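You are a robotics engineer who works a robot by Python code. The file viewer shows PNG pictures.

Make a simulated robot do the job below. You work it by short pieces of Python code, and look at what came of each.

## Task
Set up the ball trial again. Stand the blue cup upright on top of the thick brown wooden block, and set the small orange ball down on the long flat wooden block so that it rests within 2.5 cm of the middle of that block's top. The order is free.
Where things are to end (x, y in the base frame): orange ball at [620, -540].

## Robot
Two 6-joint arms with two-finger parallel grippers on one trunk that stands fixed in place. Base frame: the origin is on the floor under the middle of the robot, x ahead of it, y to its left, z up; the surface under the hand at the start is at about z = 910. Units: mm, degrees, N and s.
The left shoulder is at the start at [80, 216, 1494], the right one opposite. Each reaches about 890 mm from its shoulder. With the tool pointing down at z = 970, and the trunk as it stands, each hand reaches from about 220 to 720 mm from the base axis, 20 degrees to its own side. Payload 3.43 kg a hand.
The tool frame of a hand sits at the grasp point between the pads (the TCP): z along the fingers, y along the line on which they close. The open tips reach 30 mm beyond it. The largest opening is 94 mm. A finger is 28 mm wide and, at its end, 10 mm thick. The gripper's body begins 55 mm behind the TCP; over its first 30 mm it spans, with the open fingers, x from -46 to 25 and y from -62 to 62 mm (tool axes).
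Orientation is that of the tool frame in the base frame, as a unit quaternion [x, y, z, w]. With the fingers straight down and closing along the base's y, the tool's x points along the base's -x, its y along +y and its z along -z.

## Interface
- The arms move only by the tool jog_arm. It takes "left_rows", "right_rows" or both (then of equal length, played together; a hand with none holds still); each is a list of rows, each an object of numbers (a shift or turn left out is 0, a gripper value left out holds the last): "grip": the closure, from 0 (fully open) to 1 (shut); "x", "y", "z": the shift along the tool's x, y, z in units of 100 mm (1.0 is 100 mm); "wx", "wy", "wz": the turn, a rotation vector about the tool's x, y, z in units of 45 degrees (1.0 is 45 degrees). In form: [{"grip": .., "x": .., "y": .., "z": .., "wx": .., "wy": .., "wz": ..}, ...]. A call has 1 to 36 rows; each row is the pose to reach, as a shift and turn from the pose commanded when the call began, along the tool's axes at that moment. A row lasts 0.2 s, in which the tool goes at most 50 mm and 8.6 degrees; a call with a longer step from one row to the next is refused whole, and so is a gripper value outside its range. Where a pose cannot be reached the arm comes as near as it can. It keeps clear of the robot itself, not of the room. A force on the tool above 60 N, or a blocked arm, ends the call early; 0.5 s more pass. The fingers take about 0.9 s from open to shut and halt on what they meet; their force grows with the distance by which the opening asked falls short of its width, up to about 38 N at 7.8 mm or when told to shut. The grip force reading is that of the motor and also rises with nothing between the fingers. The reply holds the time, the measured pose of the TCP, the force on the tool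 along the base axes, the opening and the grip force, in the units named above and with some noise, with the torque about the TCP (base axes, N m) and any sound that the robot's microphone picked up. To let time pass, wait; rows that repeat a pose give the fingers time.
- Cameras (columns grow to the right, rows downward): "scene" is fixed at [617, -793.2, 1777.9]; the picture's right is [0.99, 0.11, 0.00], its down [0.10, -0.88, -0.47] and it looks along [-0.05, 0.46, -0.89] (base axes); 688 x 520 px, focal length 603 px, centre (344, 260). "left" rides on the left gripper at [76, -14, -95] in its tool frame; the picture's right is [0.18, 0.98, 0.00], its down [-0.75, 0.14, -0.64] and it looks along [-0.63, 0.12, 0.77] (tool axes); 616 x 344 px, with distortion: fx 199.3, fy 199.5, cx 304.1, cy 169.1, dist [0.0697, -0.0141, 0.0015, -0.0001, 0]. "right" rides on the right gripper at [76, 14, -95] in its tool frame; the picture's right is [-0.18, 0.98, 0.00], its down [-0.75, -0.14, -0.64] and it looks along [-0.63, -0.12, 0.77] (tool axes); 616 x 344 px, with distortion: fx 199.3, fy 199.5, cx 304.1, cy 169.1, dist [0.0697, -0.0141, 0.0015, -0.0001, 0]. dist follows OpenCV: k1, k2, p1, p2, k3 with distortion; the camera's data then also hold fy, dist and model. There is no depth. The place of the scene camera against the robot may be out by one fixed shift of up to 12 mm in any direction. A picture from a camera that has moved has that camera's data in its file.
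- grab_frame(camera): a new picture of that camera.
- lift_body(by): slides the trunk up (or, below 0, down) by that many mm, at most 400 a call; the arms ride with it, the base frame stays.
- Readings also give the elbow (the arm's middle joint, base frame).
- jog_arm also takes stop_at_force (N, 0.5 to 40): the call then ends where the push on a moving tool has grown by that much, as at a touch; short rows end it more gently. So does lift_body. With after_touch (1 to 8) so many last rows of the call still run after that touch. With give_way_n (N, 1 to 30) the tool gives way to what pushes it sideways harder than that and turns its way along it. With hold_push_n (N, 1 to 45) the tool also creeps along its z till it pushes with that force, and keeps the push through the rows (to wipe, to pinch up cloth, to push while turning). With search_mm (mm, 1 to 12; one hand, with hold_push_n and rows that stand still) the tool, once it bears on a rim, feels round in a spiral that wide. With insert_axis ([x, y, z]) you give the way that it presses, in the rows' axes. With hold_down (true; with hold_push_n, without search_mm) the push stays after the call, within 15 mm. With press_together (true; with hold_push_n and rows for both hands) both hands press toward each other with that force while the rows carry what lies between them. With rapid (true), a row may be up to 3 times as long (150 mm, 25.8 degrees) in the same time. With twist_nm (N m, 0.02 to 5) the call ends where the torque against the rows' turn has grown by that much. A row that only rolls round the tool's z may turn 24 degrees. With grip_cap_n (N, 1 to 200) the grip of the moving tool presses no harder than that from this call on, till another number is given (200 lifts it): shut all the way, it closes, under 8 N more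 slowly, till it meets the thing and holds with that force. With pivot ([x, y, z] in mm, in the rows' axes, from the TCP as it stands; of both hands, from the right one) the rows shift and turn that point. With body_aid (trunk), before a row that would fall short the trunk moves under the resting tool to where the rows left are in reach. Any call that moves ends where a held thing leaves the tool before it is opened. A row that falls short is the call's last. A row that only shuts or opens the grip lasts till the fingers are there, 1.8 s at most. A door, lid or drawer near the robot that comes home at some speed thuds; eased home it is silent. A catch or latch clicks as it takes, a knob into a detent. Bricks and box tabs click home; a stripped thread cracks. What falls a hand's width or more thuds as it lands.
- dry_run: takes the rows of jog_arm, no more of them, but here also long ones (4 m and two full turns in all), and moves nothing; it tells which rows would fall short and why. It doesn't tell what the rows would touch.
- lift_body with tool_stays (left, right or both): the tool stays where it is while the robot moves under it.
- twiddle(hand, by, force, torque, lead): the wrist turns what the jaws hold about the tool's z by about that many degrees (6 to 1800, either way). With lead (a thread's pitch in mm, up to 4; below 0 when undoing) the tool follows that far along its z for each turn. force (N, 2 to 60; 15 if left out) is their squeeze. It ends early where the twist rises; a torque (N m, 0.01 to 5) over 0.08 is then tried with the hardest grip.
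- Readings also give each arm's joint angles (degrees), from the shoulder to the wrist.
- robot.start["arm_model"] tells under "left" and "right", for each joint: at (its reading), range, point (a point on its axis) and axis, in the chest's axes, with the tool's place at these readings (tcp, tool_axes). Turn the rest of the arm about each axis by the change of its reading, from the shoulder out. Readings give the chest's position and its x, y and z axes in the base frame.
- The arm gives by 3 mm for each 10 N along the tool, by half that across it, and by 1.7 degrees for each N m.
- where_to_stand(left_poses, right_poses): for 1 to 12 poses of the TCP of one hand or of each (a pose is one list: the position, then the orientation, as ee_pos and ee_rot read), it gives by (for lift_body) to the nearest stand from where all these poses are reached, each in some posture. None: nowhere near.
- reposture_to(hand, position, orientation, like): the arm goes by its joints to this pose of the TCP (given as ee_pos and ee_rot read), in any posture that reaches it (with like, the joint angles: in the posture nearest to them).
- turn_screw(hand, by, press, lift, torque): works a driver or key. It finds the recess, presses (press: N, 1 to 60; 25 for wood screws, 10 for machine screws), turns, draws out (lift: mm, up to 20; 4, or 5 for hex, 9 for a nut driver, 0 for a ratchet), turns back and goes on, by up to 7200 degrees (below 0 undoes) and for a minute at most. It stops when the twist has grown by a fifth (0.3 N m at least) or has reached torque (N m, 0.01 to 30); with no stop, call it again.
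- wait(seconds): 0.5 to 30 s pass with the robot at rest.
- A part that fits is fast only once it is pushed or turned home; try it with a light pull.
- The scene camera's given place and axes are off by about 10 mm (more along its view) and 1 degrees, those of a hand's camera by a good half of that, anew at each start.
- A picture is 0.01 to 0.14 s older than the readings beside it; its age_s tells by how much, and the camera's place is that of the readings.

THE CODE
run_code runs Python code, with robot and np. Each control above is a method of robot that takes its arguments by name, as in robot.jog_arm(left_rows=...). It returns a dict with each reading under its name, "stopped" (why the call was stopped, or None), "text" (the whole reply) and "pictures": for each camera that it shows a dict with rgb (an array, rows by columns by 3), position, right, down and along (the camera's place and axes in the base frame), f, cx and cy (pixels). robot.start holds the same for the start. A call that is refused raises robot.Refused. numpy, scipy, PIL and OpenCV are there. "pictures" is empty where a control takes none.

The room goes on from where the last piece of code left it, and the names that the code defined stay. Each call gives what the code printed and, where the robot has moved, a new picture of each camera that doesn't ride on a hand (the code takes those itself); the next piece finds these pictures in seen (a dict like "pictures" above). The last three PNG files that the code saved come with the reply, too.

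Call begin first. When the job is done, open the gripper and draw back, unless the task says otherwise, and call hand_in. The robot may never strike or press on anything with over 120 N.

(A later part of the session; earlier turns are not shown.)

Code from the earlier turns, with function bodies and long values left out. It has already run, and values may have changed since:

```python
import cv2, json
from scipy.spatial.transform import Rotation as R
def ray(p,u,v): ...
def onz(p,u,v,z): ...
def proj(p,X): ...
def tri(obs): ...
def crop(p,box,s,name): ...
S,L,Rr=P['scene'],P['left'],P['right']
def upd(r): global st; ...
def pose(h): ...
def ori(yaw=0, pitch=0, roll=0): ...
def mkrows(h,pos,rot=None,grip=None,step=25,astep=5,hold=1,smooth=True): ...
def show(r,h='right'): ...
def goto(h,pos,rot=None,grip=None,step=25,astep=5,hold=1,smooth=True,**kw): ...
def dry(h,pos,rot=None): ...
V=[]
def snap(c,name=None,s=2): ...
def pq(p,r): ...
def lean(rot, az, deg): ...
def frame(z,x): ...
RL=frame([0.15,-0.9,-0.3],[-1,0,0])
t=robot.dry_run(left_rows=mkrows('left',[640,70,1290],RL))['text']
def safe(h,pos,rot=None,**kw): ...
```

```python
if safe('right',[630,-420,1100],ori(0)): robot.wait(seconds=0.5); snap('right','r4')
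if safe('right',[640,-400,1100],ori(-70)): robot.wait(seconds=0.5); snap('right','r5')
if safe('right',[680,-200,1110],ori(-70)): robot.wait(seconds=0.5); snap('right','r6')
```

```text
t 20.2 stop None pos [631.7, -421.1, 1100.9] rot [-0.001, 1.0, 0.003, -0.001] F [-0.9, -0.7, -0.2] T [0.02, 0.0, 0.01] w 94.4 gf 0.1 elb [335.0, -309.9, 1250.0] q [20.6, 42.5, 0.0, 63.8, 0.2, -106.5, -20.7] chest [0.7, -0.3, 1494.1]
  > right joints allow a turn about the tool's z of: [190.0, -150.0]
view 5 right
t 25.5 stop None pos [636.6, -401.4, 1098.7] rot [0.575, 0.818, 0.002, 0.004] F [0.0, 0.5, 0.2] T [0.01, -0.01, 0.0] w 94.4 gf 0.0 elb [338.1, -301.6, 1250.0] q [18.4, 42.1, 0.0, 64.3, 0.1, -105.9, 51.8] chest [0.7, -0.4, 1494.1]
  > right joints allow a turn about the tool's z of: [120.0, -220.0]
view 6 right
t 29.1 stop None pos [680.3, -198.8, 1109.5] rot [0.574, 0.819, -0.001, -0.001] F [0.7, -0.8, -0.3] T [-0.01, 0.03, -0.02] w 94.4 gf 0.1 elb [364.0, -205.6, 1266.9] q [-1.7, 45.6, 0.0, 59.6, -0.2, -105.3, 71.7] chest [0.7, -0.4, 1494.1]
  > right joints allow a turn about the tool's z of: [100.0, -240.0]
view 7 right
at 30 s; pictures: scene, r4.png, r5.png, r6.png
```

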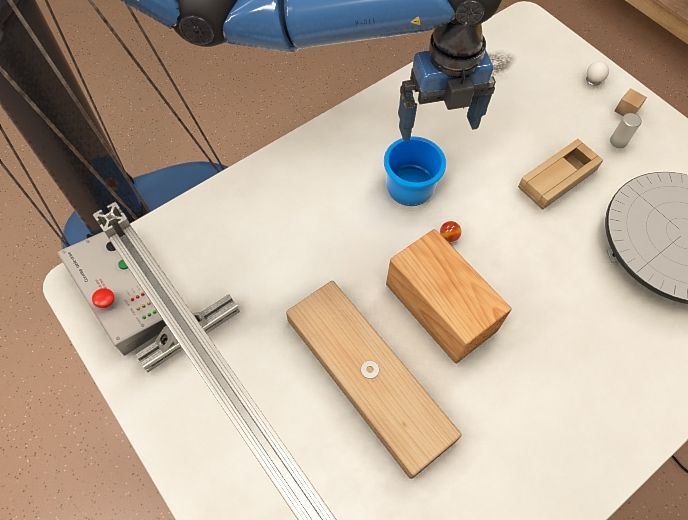

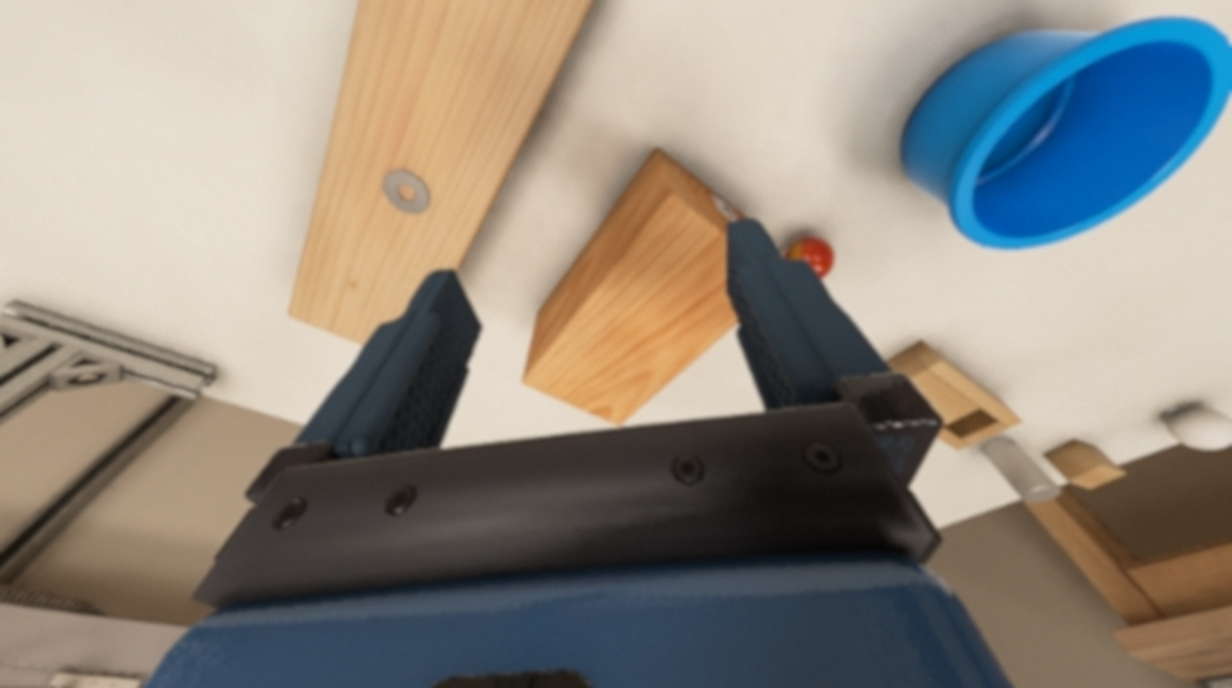

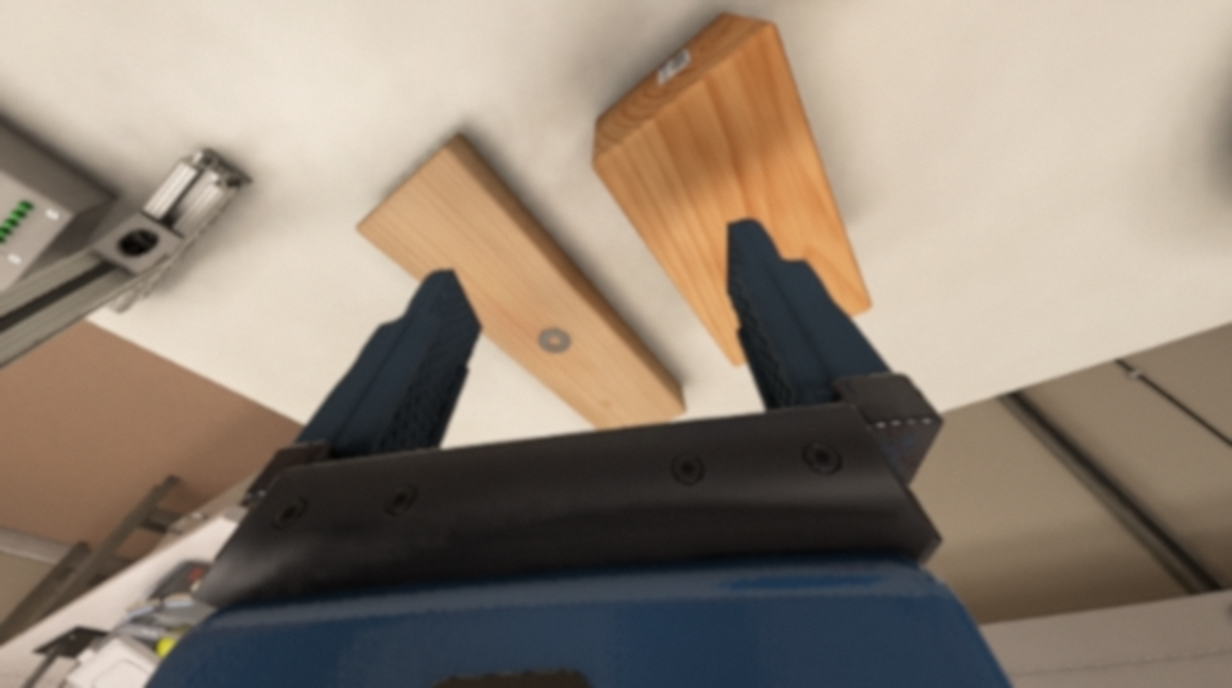

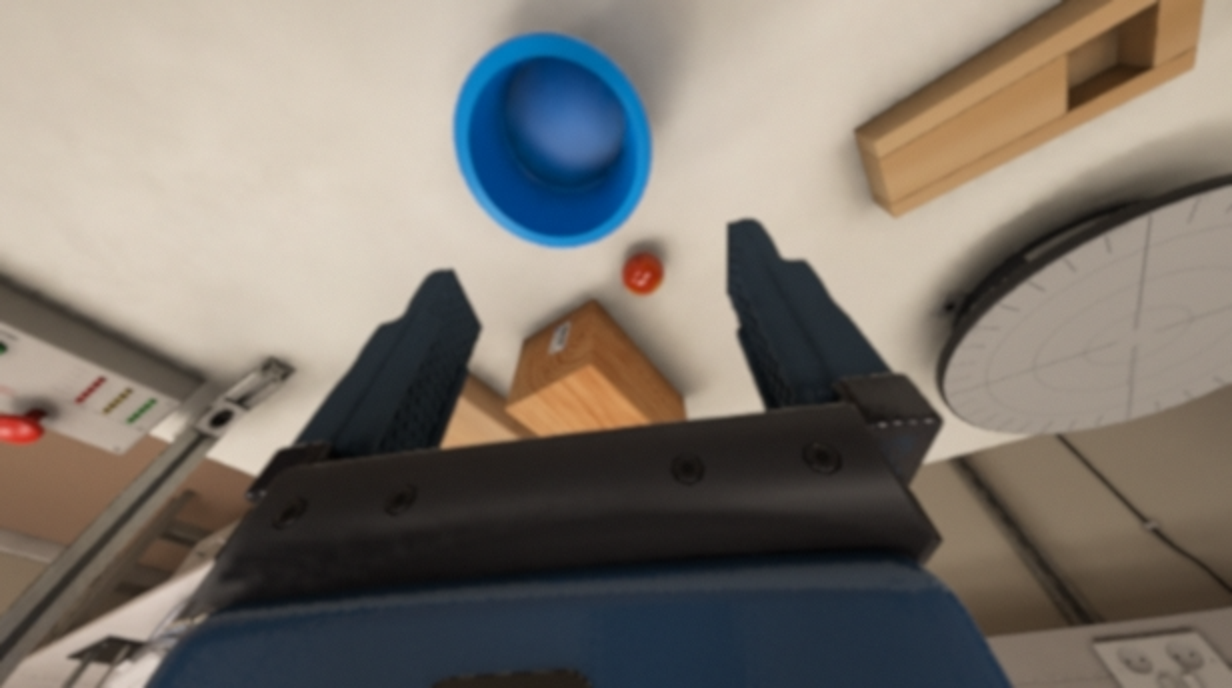

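```python
from scipy.optimize import least_squares
obs=[]
def add(i,d,s=2):
    for k,(u,v) in d.items(): obs.append((V[i] if isinstance(i,int) else i,k,(u+.5)/s-.5,(v+.5)/s-.5))
add(1,dict(ball=(534.5,206),W=(110,127),A=(447,207),D=(296,123),C=(262,311),F=(190,300),G=(54,251)))
add(2,dict(ball=(607.5,198),W=(142,105.5),A=(528,198),D=(365,97),C=(308,317),F=(221,304),G=(73,249)))
add(3,dict(ball=(615.5,240.5),A=(592,216),C=(199,92),B=(328,259)))
add(4,dict(ball=(549,308),A=(572,310),D=(648,207),B=(292,159),E=(779,111)))
add(5,dict(W=(406.5,191),C=(524,381),B=(620,425),G=(290,314),ball=(811,258)))
add(6,dict(W=(554,340.5),D=(593,166),A=(776,24),B=(872,306),C=(736,367),H=(357,229)))
add(7,dict(ball=(643,273),A=(592,364),D=(506,408)))
S['cam']='scene'
add(S,dict(ball=(450.3,230.9),W=(369.5,369),A=(434,228.2),B=(511.6,308),C=(465.6,343.6),D=(390,259),E=(332,279.6),F=(461.6,434.6),G=(411.2,477.6),H=(285.6,312)),1)
L['cam']='left'
add(L,dict(ball=(219,181)))
add(0,dict(ball=(796,131),A=(747,2),B=(722,140)))
CAL={c:np.zeros(6) for c in('scene','right','left')}
def cor(p,c=None):
    c=CAL[p['cam']] if c is None else c
    M=np.c_[p['right'],p['down'],p['along']]; U,_,Vt=np.linalg.svd(M); M=U@Vt
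    M2=M@R.from_rotvec(c[3:],degrees=True).as_matrix()
    q=dict(p); q['position']=p['position']+M@c[:3]; q['right'],q['down'],q['along']=M2.T
    return q
def bundle(verbose=True):
    global PT
    names=sorted({o[1] for o in obs})
    X0=[tri([(cor(p),u,v) for p,k,u,v in obs if k==n])[0] for n in names]
    cams=['scene','right','left']
    def res(x):
        c={n:x[6*i:6*i+6] for i,n in enumerate(cams)}; X=dict(zip(names,x[18:].reshape(-1,3)))
        r=[]
        for p,k,u,v in obs:
            r+=list((proj(cor(p,c[p['cam']]),X[k])-[u,v])/(0.5 if k in('ball','W') else 1.0))
        r+=list(c['scene']/[9,9,12,.7,.7,.7])+list(c['right']/[4,4,5,.4,.4,.4])+list(c['left']/[4,4,5,.4,.4,.4])
        return np.array(r)
    s=least_squares(res,np.r_[np.concatenate([CAL[c] for c in cams]),np.ravel(X0)],loss='soft_l1')
    for i,n in enumerate(cams): CAL[n]=s.x[6*i:6*i+6]; print(n,np.round(CAL[n],2).tolist())
    PT=dict(zip(names,s.x[18:].reshape(-1,3)))
    for n in names: print(n,PT[n])
    if verbose:
        for p,k,u,v in obs:
            e=proj(cor(p),PT[k])-[u,v]
            if np.linalg.norm(e)>1.2: print('res',p['cam'],k,e)
bundle()
```

```text
scene [-0.34, 6.48, -5.73, -0.07, -0.33, -1.07]
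right [6.42, -0.31, -1.19, -0.52, -0.09, -0.23]
left [-1.09, 1.74, 6.13, -0.44, -0.4, 0.2]
A [ 695.2 -322.2  996.3]
B [ 812.5 -438.5  993.8]
C [ 750.  -499.2  995.6]
D [ 634.3 -383.3  996.1]
E [ 550.8 -404.1  945.7]
F [ 756.2 -611.7  943.9]
G [ 694.8 -675.   943.2]
H [ 489.  -465.5  945. ]
W [ 622.6 -537.8  948.4]
ball [ 728.6 -281.7  928.4]
res right A [-0.9  1.3]
res right A [ 1.  -0.8]
res right C [ 0.2 -1.5]
res right G [-2.2 -0.7]
res right ball [-0.5  1.3]
res left A [-0.4 40.2]
res left B [-21.7  -0.6]
at 30 s; pictures: none, as the robot has not moved
```

```python
obs=[o for o in obs if not(o[0]['cam']=='left' and o[1] in 'AB')]
bundle()
from scipy.spatial import ConvexHull
def projN(p,X):
    X=np.array(X,float)-p['position']
    c=X@np.c_[p['right'],p['down'],p['along']]; x,y=c[:,0]/c[:,2],c[:,1]/c[:,2]
    if 'dist' in p:
        k1,k2,p1,p2,k3=p['dist']; r2=x*x+y*y; s=1+k1*r2+k2*r2*r2
        x,y=x*s+2*p1*x*y+p2*(r2+2*x*x), y*s+p1*(r2+2*y*y)+2*p2*x*y
    return np.c_[p['f']*x+p['cx'],p.get('fy',p['f'])*y+p['cy']]
def circ(c,r,n=90):
    a=np.linspace(0,2*np.pi,n,endpoint=False); return np.array(c)+r*np.c_[np.cos(a),np.sin(a),0*a]
def blob(p,kind,near):
    im=cv2.resize(p['rgb'],None,fx=4,fy=4,interpolation=cv2.INTER_CUBIC).astype(float)
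    if kind=='cup': m=(im[...,2]-im[...,0]>55)&(im[...,2]>110)
    else: m=(im[...,0]-im[...,2]>100)&(im[...,2]<90)
    n,lab=cv2.connectedComponents(m.astype(np.uint8))
    u,v=(np.array(near)*4+1.5).astype(int); w=lab[max(0,v-20):v+20,max(0,u-20):u+20]; k=np.bincount(w[w>0]).argmax()
    c=max(cv2.findContours((lab==k).astype(np.uint8),cv2.RETR_EXTERNAL,cv2.CHAIN_APPROX_NONE)[0],key=len)[:,0]
    return (c-1.5)/4
def sdist(pts,hullpts):
    h=ConvexHull(hullpts); return (pts@h.equations[:,:2].T+h.equations[:,2]).max(1)
cv_=[S,L,V[0],V[1],V[2],V[5],V[7]]
cs=[]
for p in cv_:
    c=blob(p,'cup',proj(cor(p),[660,-190,975])); c=c[(c[:,1]>2)&(c[:,0]<p['rgb'].shape[1]-3)][::8]; cs.append(c)
def cupm(x): return np.r_[circ([x[0],x[1],x[2]],x[3]),circ([x[0],x[1],x[2]-4],x[3]),circ([x[0],x[1],912],x[4])]
s=least_squares(lambda x:np.concatenate([sdist(c,projN(cor(p),cupm(x))) for p,c in zip(cv_,cs)]),[660,-190,988,49,40],loss='soft_l1')
print('cup',s.x,np.std(s.fun)); CUP=s.x
for p,c in zip(cv_,cs): d=sdist(c,projN(cor(p),cupm(s.x))); print(p['cam'],d.mean().round(2),d.std().round(2))
for p in [V[1],V[2],V[3],V[7]]:
    q=cor(p); c=blob(p,'ball',proj(q,PT['ball']))[::4]
    d=[]
    for u,v in c:
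        o,dd=ray(q,u,v); d.append(np.linalg.norm(np.cross(PT['ball']-o,dd)))
    print('ball r',np.mean(d),np.std(d))
q=cor(V[7]); print('inner rim',[np.linalg.norm(onz(q,u/2,v/2,CUP[2])[:2]-CUP[:2]) for u,v in [(470,130),(638,150),(545,55),(560,233)]])
q=cor(S); print('inner rim',[np.linalg.norm(onz(q,360+u/5-.4,120+v/5-.4,CUP[2])[:2]-CUP[:2]) for u,v in [(146,200),(407,210),(270,99),(275,312)]])
print('washer',[np.linalg.norm(onz(q,270+u/5-.4,270+v/5-.4,PT['W'][2])-PT['W']) for u,v in [(455,497),(546,497),(481,497),(519,497)]])
print('foot',onz(q,143,362,925),onz(q,236,303,925))
for z in (1200,1230,1260,1290): print(z,onz(q,110,216,z))
crop(V[0],(380,0,500,100),8,'a.png')
```

```text
scene [-0.14, 6.2, -4.6, -0.09, -0.34, -1.04]
right [6.44, -0.15, -1.01, -0.46, -0.09, -0.22]
left [-1.2, 1.45, 5.61, -0.47, -0.3, 0.24]
A [ 695.4 -322.2  996.1]
B [ 812.  -438.5  994.4]
C [ 749.9 -499.1  995.5]
D [ 634.3 -383.3  995.9]
E [ 550.9 -404.3  946.2]
F [ 756.  -611.4  943.8]
G [ 694.6 -674.7  943.1]
H [ 489.1 -465.4  945. ]
W [ 622.5 -537.6  948.4]
ball [ 728.5 -281.6  927.7]
res right A [-0.8  1.5]
res right A [-0.   1.2]
res right C [ 0.3 -1.5]
res right G [-2.1 -0.7]
res right ball [-0.6  1.1]
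cup [ 657.2 -190.3  982.8   50.5   39.1] 0.9741739774077517
scene -0.2 0.78
left 0.31 0.63
left 0.35 0.91
right 0.34 0.97
right 0.03 0.28
right -0.89 1.3
right 0.21 0.44
ball r 15.292807180504655 0.27660472675798037
ball r 15.376623049799502 1.0029943567051645
ball r 15.176493895419382 1.0226789149729814
ball r 14.175750256211925 2.492877451730671
inner rim [np.float64(42.18343687557012), np.float64(44.397440779185516), np.float64(42.43801747170824), np.float64(42.32456241603505)]
inner rim [np.float64(41.825137495096506), np.float64(43.31109412667918), np.float64(44.02300504970258), np.float64(42.0099892219596)]
washer [np.float64(12.279970610678925), np.float64(13.587508531090421), np.float64(4.891873802414382), np.float64(5.913751113973187)]
foot [ 292.3 -562.5  925. ] [ 407.6 -452.4  925. ]
1200 [ 312.2 -478.4 1200. ]
1230 [ 328.1 -495.1 1230. ]
1260 [ 343.9 -511.8 1260. ]
1290 [ 359.7 -528.5 1290. ]
at 30 s; pictures: a.png
```

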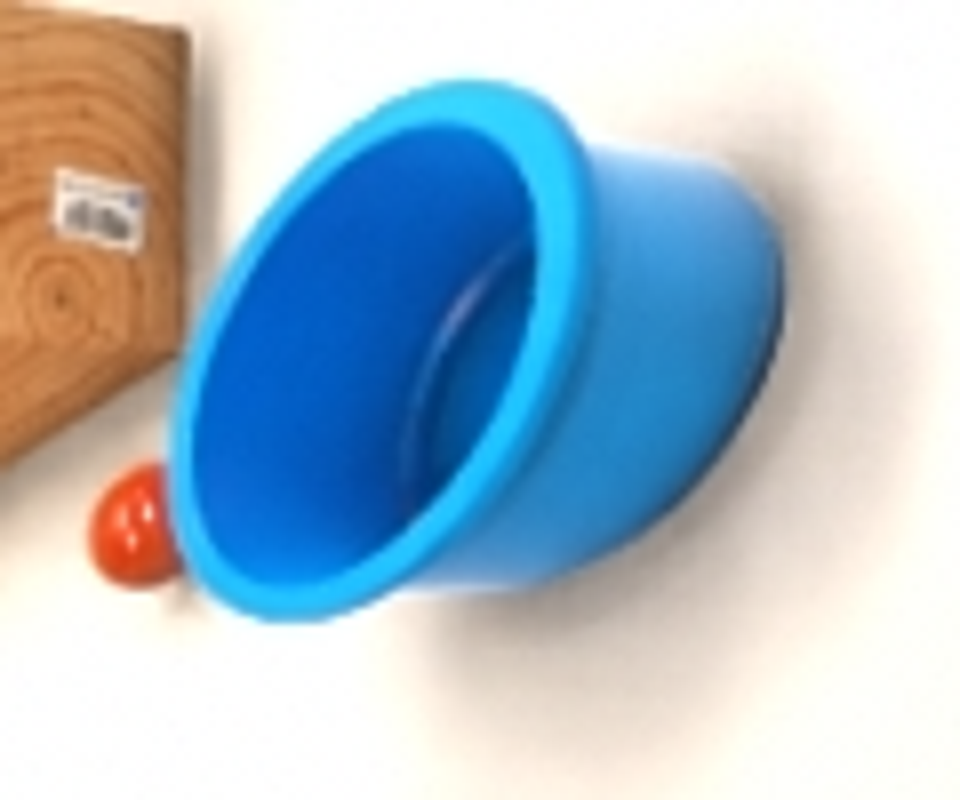

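```python
RB=ori(40)
goto('right',[700,-260,1120],ori(-15),grip=0.4)
safe('right',[728.5,-281.6,1140],RB,grip=0.4)
r=upd(robot.lift_body(by=-100)); show(r)
robot.wait(seconds=0.5)
snap('right');snap('left')
```

```text
t 33.5 stop None pos [700.3, -259.2, 1120.2] rot [0.13, 0.992, 0.0, -0.003] F [-0.1, -0.3, 0.3] T [0.02, 0.0, 0.02] w 55.9 gf 0.1 elb [381.7, -237.4, 1295.7] q [4.0, 51.0, 0.0, 51.1, -0.1, -102.4, 11.0] chest [0.8, -0.4, 1494.1]
  > right joints allow a turn about the tool's z of: [160.0, -180.0]
t 37.4 stop None pos [728.1, -281.8, 1139.4] rot [-0.344, 0.939, -0.002, 0.002] F [0.1, 0.0, -0.4] T [0.0, -0.04, -0.04] w 55.9 gf 0.0 elb [407.6, -250.0, 1342.6] q [5.8, 59.3, 0.0, 38.1, -0.1, -97.1, -46.0] chest [0.7, -0.3, 1494.2]
  > right joints allow a turn about the tool's z of: [210.0, -120.0]
t 39.2 stop None pos [728.8, -280.9, 1040.1] rot [-0.344, 0.939, -0.002, 0.003] F [-0.1, -0.3, -0.3] T [0.03, 0.0, -0.01] w 55.9 gf 0.0 elb [410.1, -249.0, 1242.5] q [5.8, 59.5, 0.0, 37.9, -0.1, -97.0, -46.0] chest [1.2, -1.0, 1394.0]
view 8 right
view 9 left
at 40 s; pictures: scene, right.png, left.png
```

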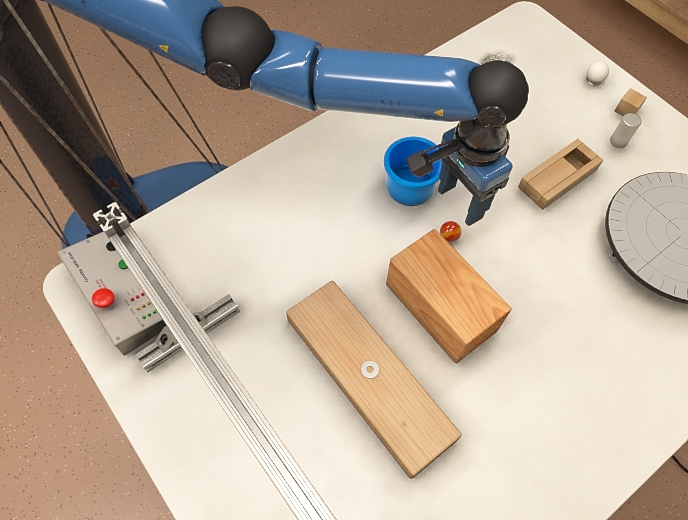

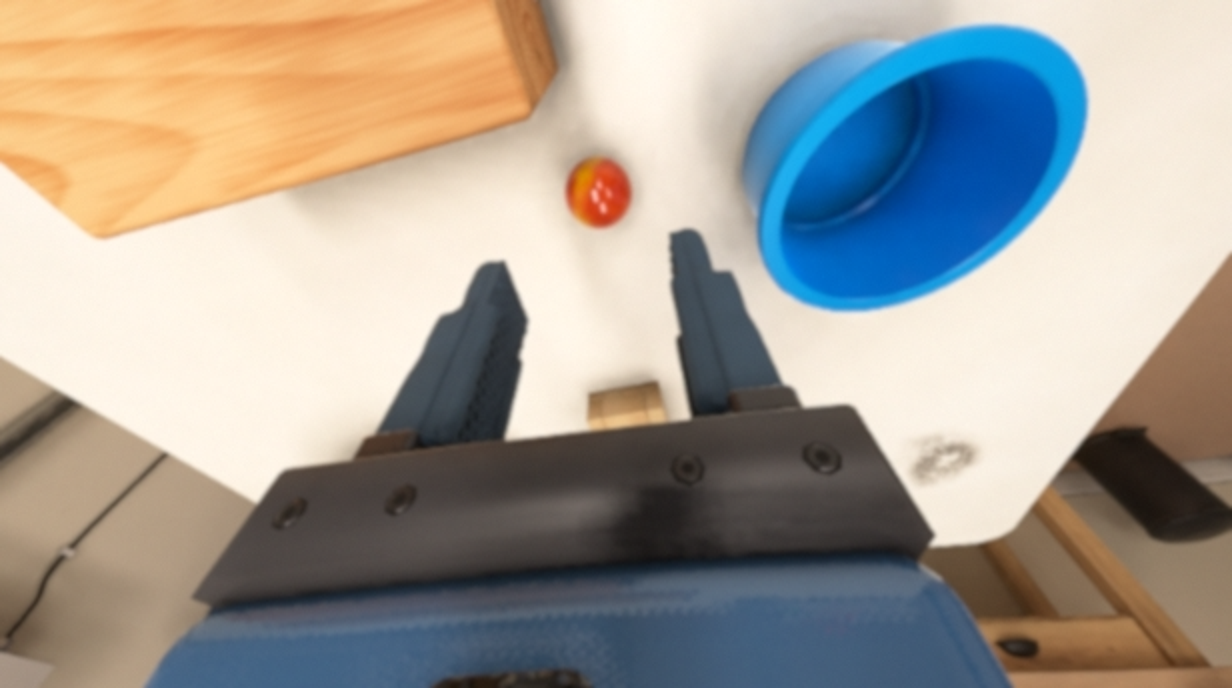

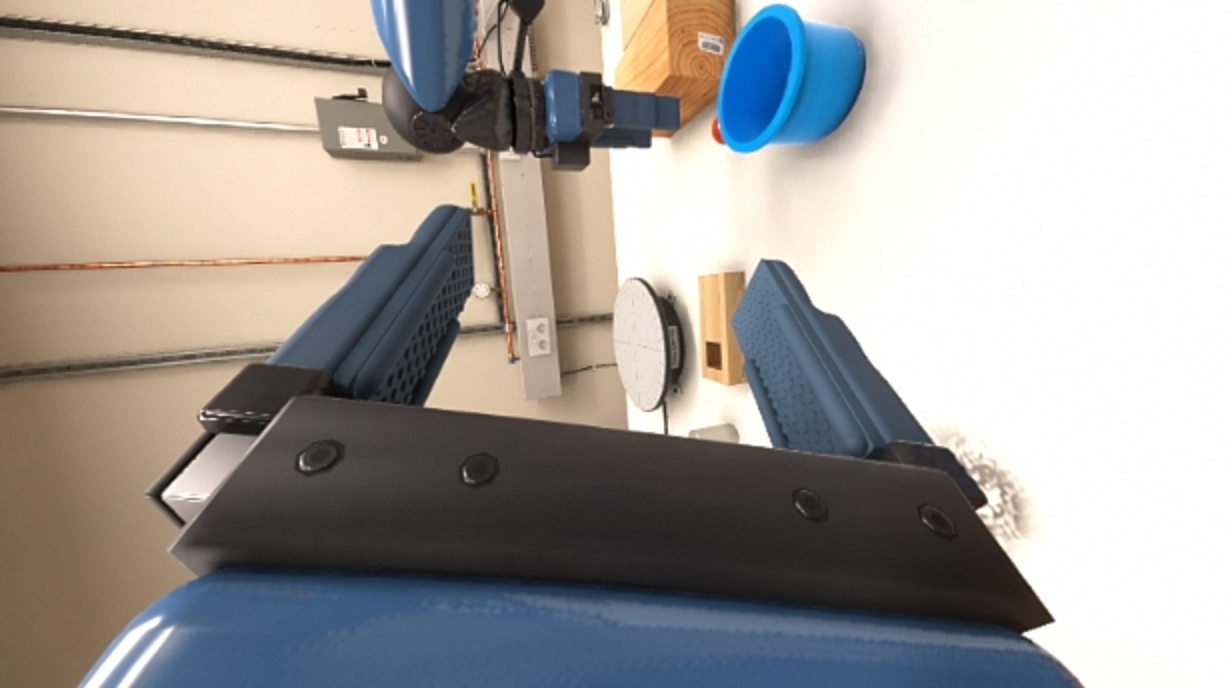

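```python
p=V[8]; q=cor(p)
for x in (14,-14):
    for y in (-28,28): print(x,y,proj(q,p['tcp']+p['rot'].apply([x,y,30]))*2+.5,proj(p,p['tcp']+p['rot'].apply([x,y,30]))*2+.5)
print('ball pred',proj(q,PT['ball'])*2+.5)
add(8,dict(ball=(599,191.5),A=(529,118),B=(101,238)))
r=upd(robot.lift_body(by=-55,stop_at_force=6)); show(r)
robot.wait(seconds=0.5)
p=snap('right');snap('left'); print('ball pred',proj(cor(p),PT['ball'])*2+.5)
```

```text
14 -28 [508.4 254.5] [525.6 257.3]
14 28 [669.7 226.8] [688.6 228.7]
-14 -28 [533.3 317.6] [548.6 320.7]
-14 28 [676.  296.1] [692.9 298.4]
ball pred [600.3 189.3]
t 43.7 stop None pos [728.4, -280.7, 985.6] rot [-0.344, 0.939, -0.002, 0.002] F [-0.6, 0.0, -0.8] T [0.02, 0.03, -0.04] w 55.9 gf 0.1 elb [408.5, -247.9, 1185.9] q [5.8, 59.3, 0.0, 38.1, -0.1, -97.1, -46.0] chest [0.6, -0.3, 1339.9]
view 10 right
view 11 left
ball pred [594.7 238.6]
at 44 s; pictures: scene, right.png, left.png
```

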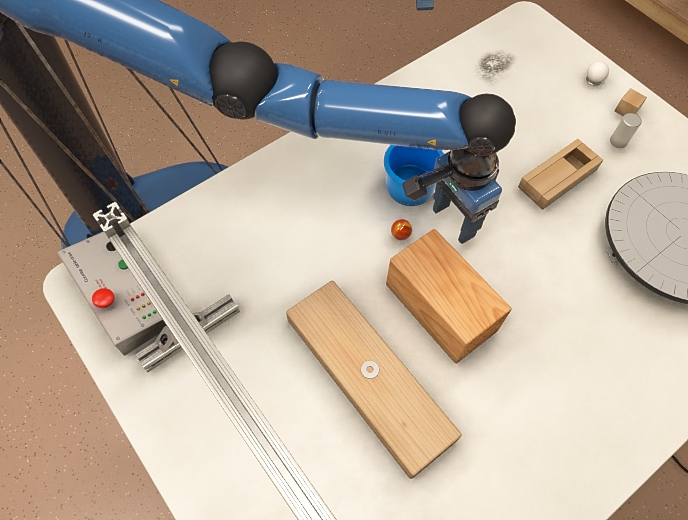

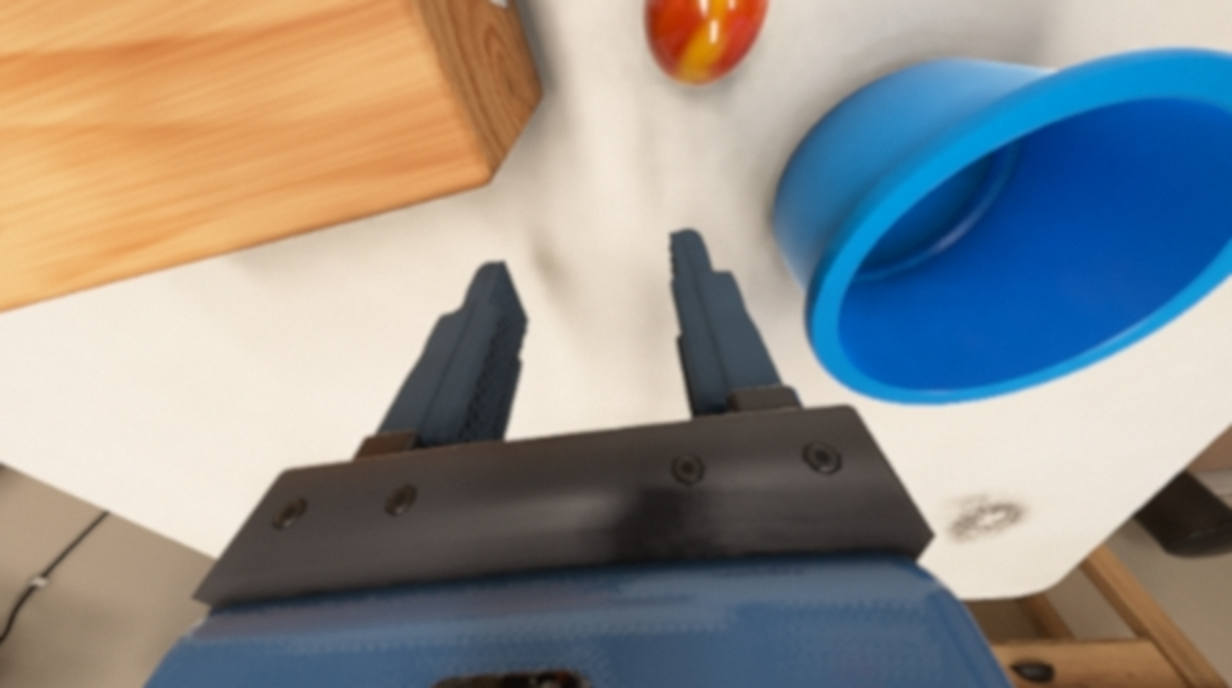

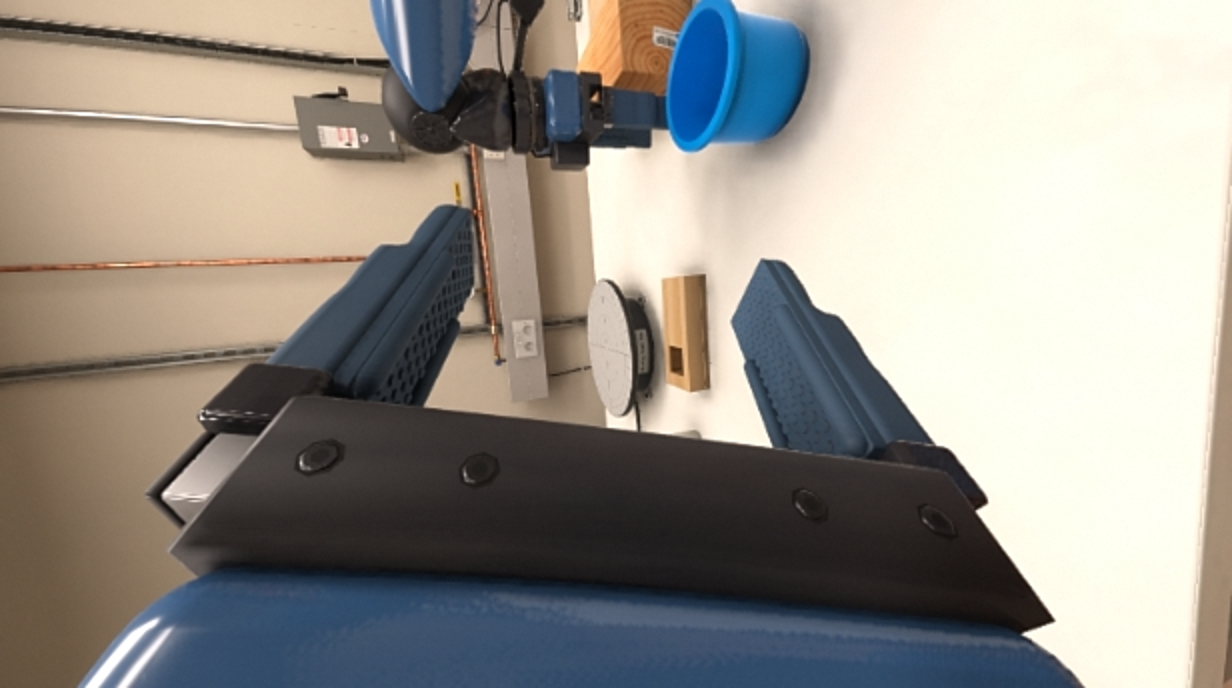

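```python
def findball(p,near):
    c=blob(p,'ball',near); (u,v),rad=cv2.minEnclosingCircle(c.astype(np.float32)); return u,v,rad
s0=seen['scene']; s0['cam']='scene'
u,v,rad=findball(s0,(401,229)); print(u,v,rad,onz(cor(s0),u,v,927.7))
for i in range(3):
    r=upd(robot.wait(seconds=0.7))
    p=snap('scene'); u,v,rad=findball(p,(u,v)); print(r['time_s'],u,v,rad,onz(cor(p),u,v,927.7))
show(r)
snap('right')
```

```text
401.1525573730469 229.02542114257812 9.787664413452148 [ 648.6 -289.   927.7]
view 12 scene
44.9 401.0 228.75 9.786890029907227 [ 648.3 -288.5  927.7]
view 13 scene
45.6 401.0 228.75 9.786890029907227 [ 648.3 -288.5  927.7]
view 14 scene
46.3 401.1217041015625 228.9769744873047 9.790284156799316 [ 648.6 -288.9  927.7]
t 46.3 stop None pos [728.5, -280.7, 985.6] rot [-0.344, 0.939, -0.002, 0.002] F [0.3, 0.3, -0.3] T [0.02, -0.01, -0.01] w 55.9 gf 0.2 elb [408.5, -247.9, 1185.9] q [5.8, 59.3, 0.0, 38.0, -0.1, -97.0, -46.0] chest [0.5, -0.3, 1340.0]
view 15 right
at 46 s; pictures: scene, scene.png, right.png
```

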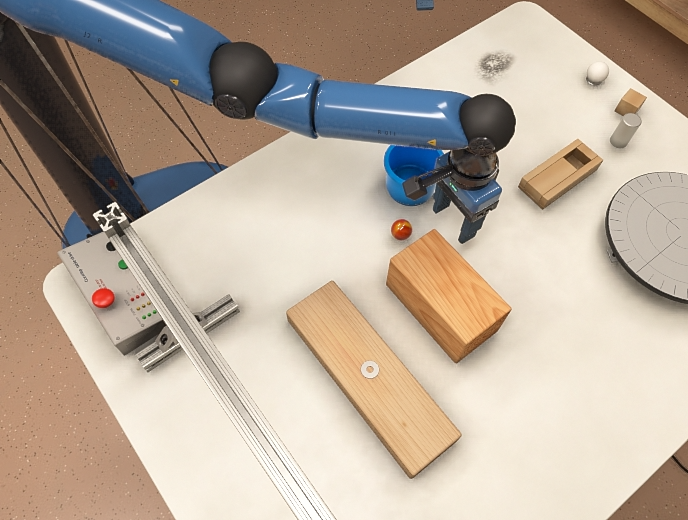

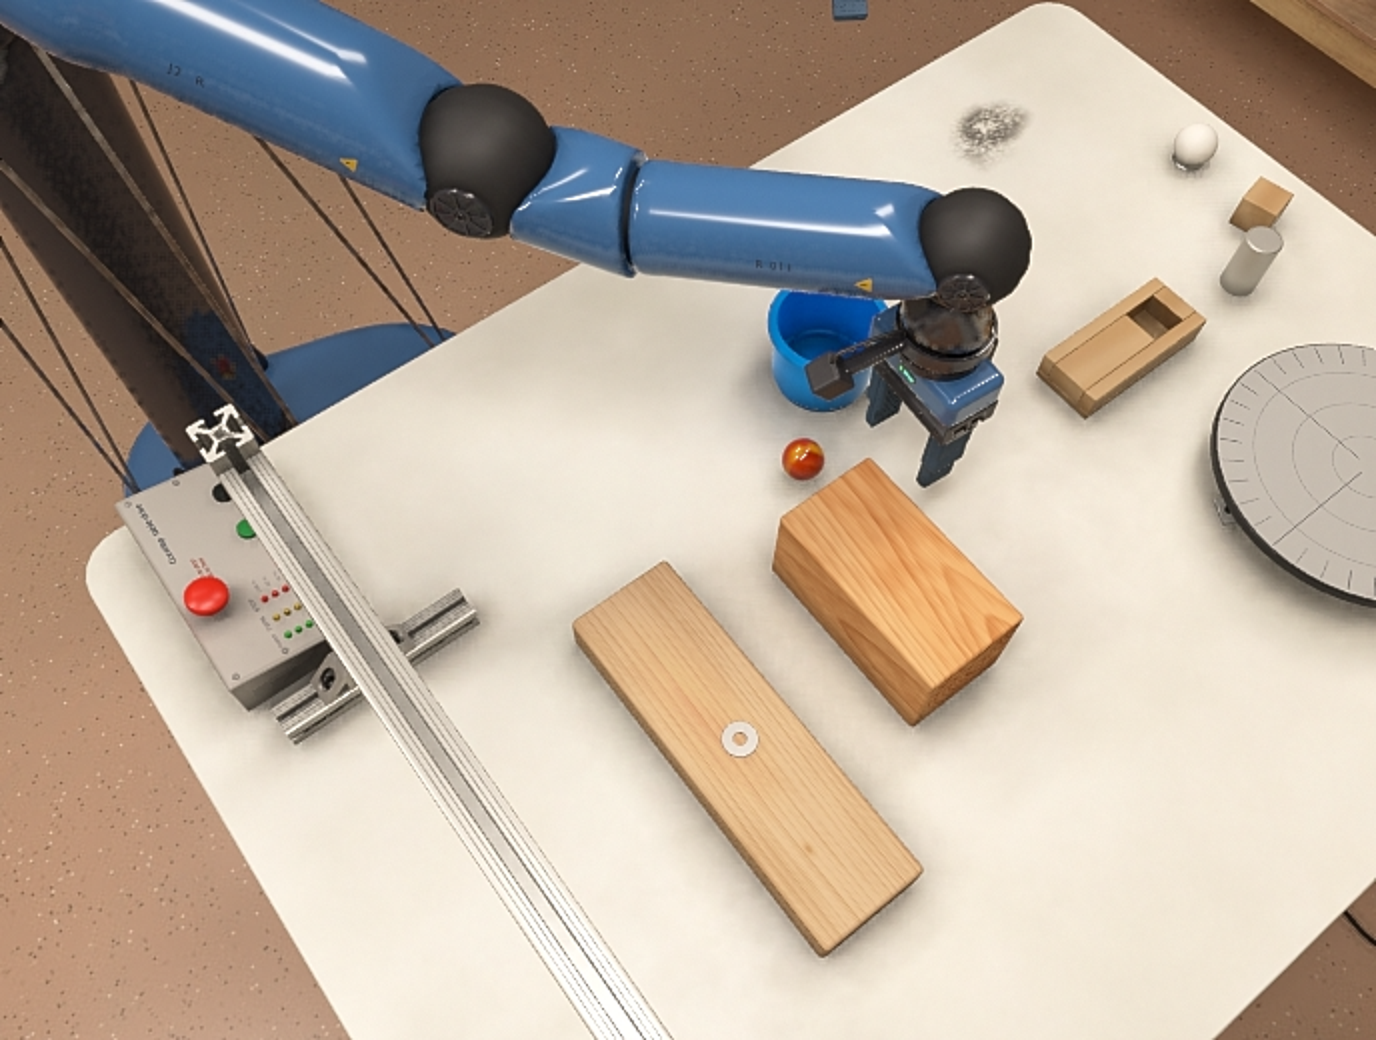

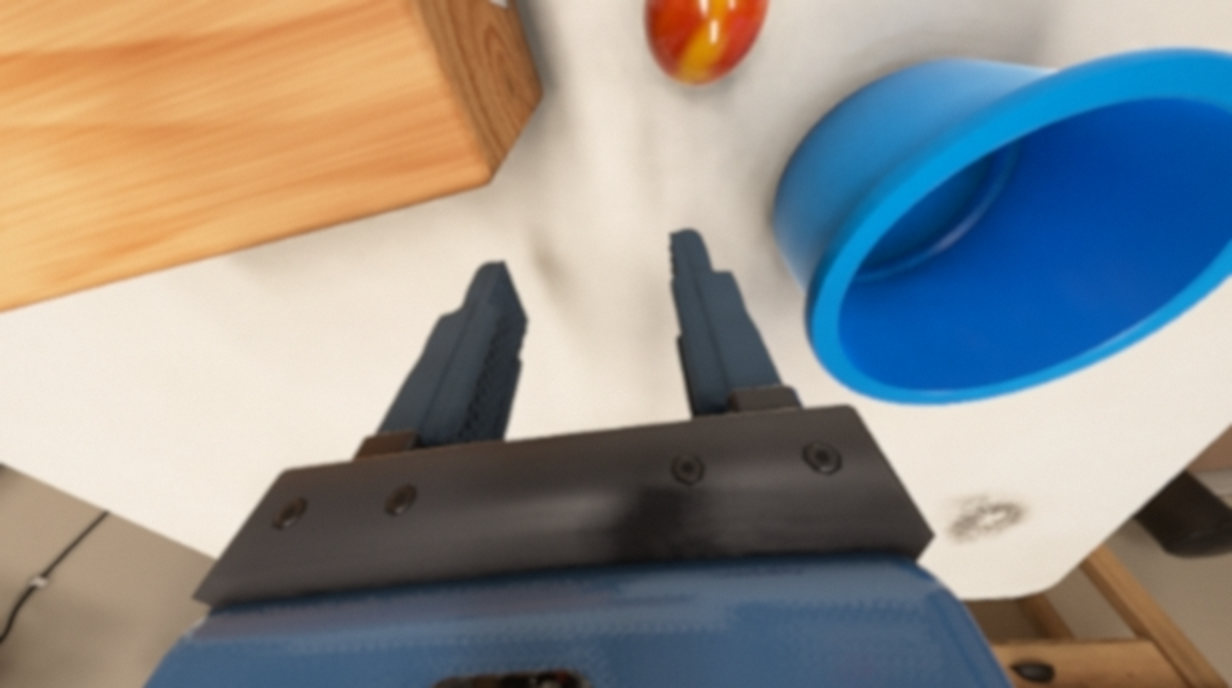

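```python
add(10,dict(A=(490,182)))
r=upd(robot.lift_body(by=65)); show(r)
RB=ori(100)
safe('right',[648.5,-288.8,1042],RB,grip=0.4)
upd(robot.wait(seconds=0.5))
p=snap('right'); print('pred',proj(cor(p),[648.5,-288.8,927.7])*2+.5)
```

```text
t 47.7 stop None pos [728.9, -282.0, 1048.2] rot [-0.344, 0.939, -0.002, 0.002] F [0.2, 0.7, 0.0] T [0.01, -0.01, -0.01] w 55.9 gf 0.1 elb [409.1, -250.8, 1251.7] q [5.8, 59.3, 0.0, 38.1, -0.1, -97.1, -46.0] chest [0.1, -0.2, 1404.5]
t 51.5 stop None pos [647.8, -287.1, 1043.0] rot [0.764, -0.645, 0.001, 0.0] F [-0.2, 0.5, -0.8] T [-0.04, -0.01, 0.01] w 55.9 gf 0.1 elb [345.7, -249.4, 1155.3] q [7.2, 41.1, 0.0, 72.7, -0.1, -113.6, -106.9] chest [-0.2, -0.2, 1404.5]
  > right joints allow a turn about the tool's z of: [280.0, -60.0]
view 16 right
pred [598.1 192.3]
at 52 s; pictures: scene, right.png
```

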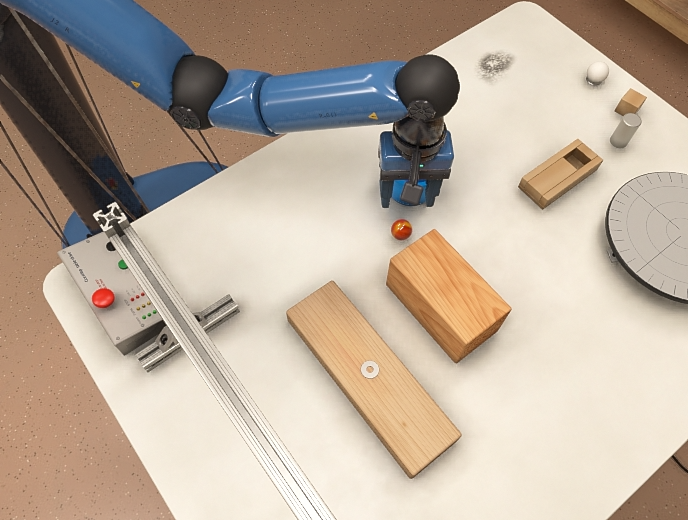

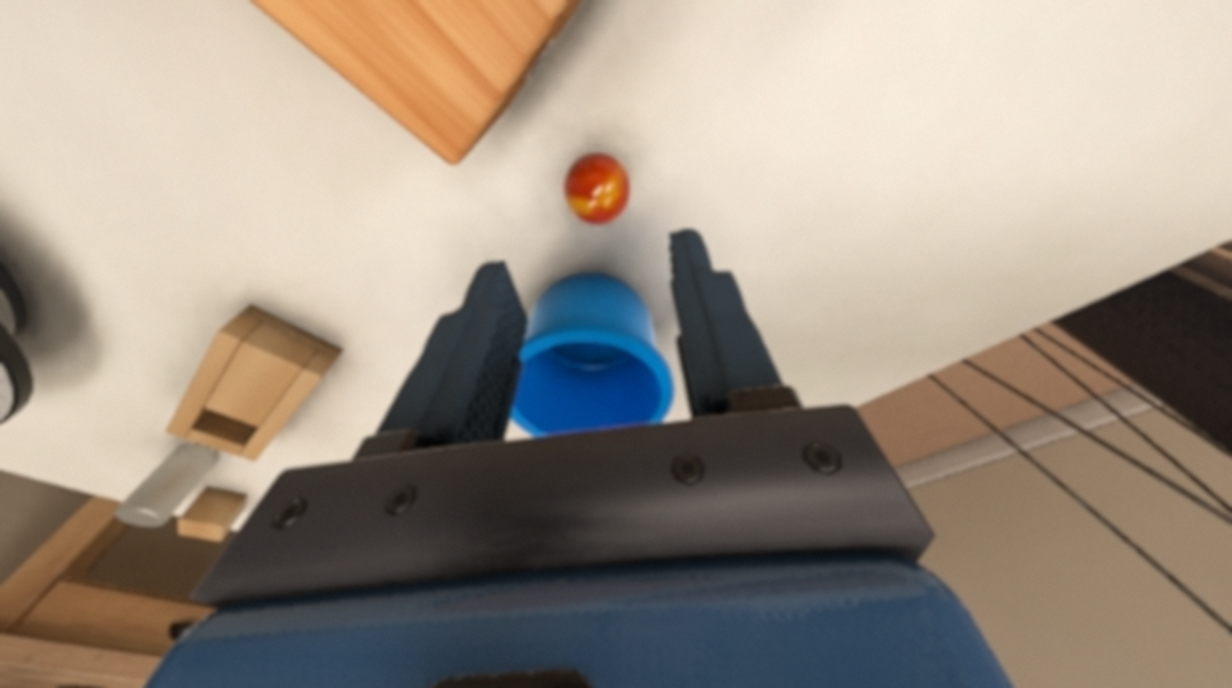

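```python
add(16,dict(ball2=(597,188),A=(455,163)))
add(S,dict(ball2=(401,228.9)),1)
b=onz(cor(V[16]),298.25,93.75,927.7); print(b)
goto('right',[b[0],b[1],985],RB,stop_at_force=5)
upd(robot.wait(seconds=0.5))
p=snap('right'); print('pred',proj(cor(p),b)*2+.5)
```

```text
[ 649.  -291.   927.7]
t 55.0 stop None pos [648.5, -291.6, 987.1] rot [0.767, -0.642, 0.002, 0.0] F [0.1, -0.1, 0.0] T [0.05, 0.02, 0.01] w 55.9 gf 0.0 elb [333.1, -251.1, 1143.9] q [7.6, 38.9, 0.0, 66.3, -0.1, -105.0, -107.7] chest [-0.2, -0.2, 1404.5]
  > right joints allow a turn about the tool's z of: [280.0, -60.0]
view 17 right
pred [594.6 241.6]
at 56 s; pictures: scene, right.png
```

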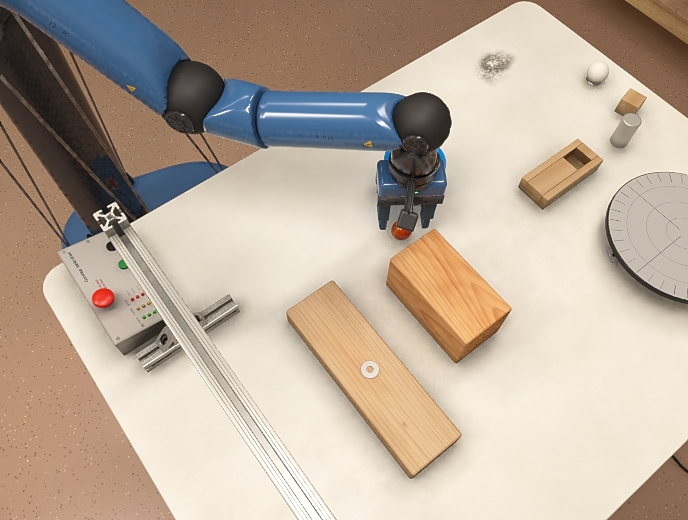

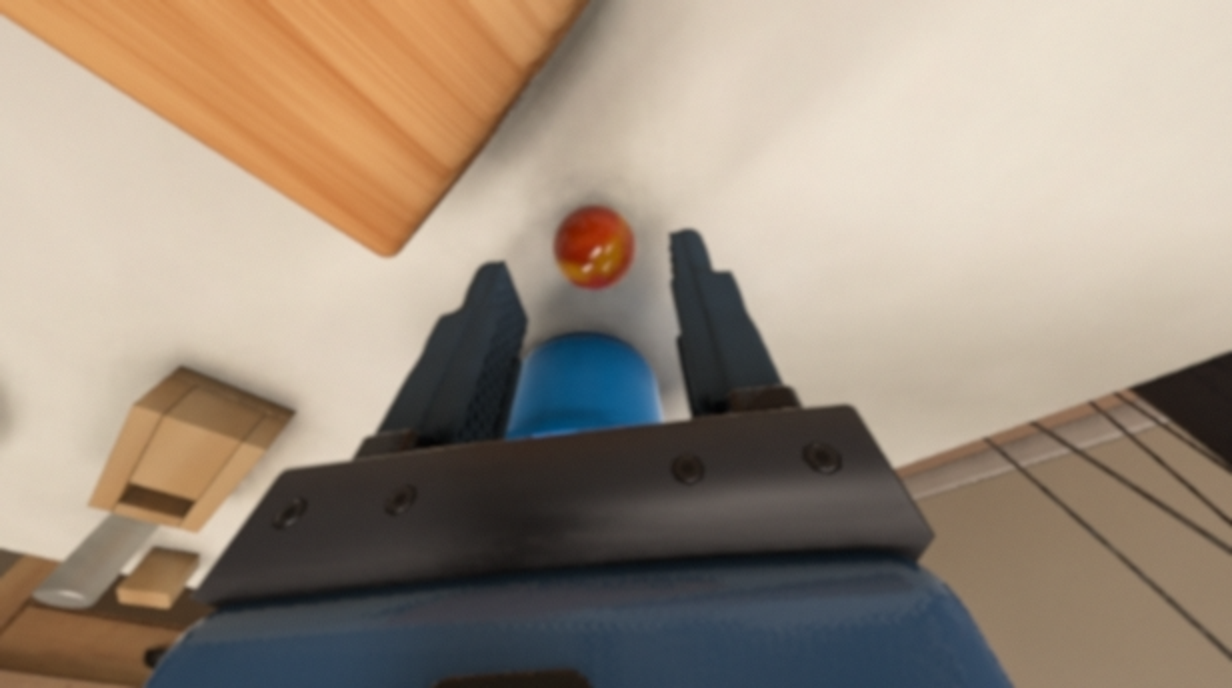

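```python
add(17,dict(ball2=(594,247)))
bundle()
b=PT['ball2']
goto('right',[b[0],b[1],946.5],RB,stop_at_force=4,step=10)
upd(robot.wait(seconds=0.5))
p=snap('right'); print('pred',proj(cor(p),b)*2+.5, pose('right')[0])
```

```text
scene [-1.82, 5.94, -5.52, -0.07, -0.23, -1.01]
right [6.42, -1.7, -2.64, -0.94, -0.1, -0.14]
left [-1.72, 1.82, 5.65, -0.48, -0.35, 0.14]
A [ 695.8 -321.8  996. ]
B [ 811.5 -438.8  996.5]
C [ 749.6 -499.2  996.8]
D [ 634.  -383.1  996.5]
E [ 551.  -404.2  947.3]
F [ 755.8 -611.7  945.4]
G [ 694.3 -674.8  944.3]
H [ 489.  -465.1  945.9]
W [ 622.3 -537.6  949. ]
ball [ 728.9 -281.8  929.3]
ball2 [ 648.5 -296.2  941.3]
res right A [-0.1  1.6]
res right A [0.5 1.5]
res right G [-1.9 -0.7]
res right ball [-0.7  1.2]
res right A [ 0.1 -1.6]
res right A [ 1.1 -1.3]
res right A [-2.   4.7]
t 57.7 stop None pos [647.9, -296.5, 945.4] rot [0.766, -0.642, -0.004, 0.0] F [0.4, 0.2, 0.0] T [-0.03, -0.01, 0.0] w 55.9 gf 0.1 elb [332.7, -253.6, 1147.6] q [8.1, 38.7, 0.0, 59.3, 0.2, -98.3, -108.2] chest [0.0, -0.2, 1404.5]
  > right joints allow a turn about the tool's z of: [280.0, -60.0]
view 18 right
pred [591.1 326.3] [ 647.7 -296.5  945.5]
at 58 s; pictures: scene, right.png
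```

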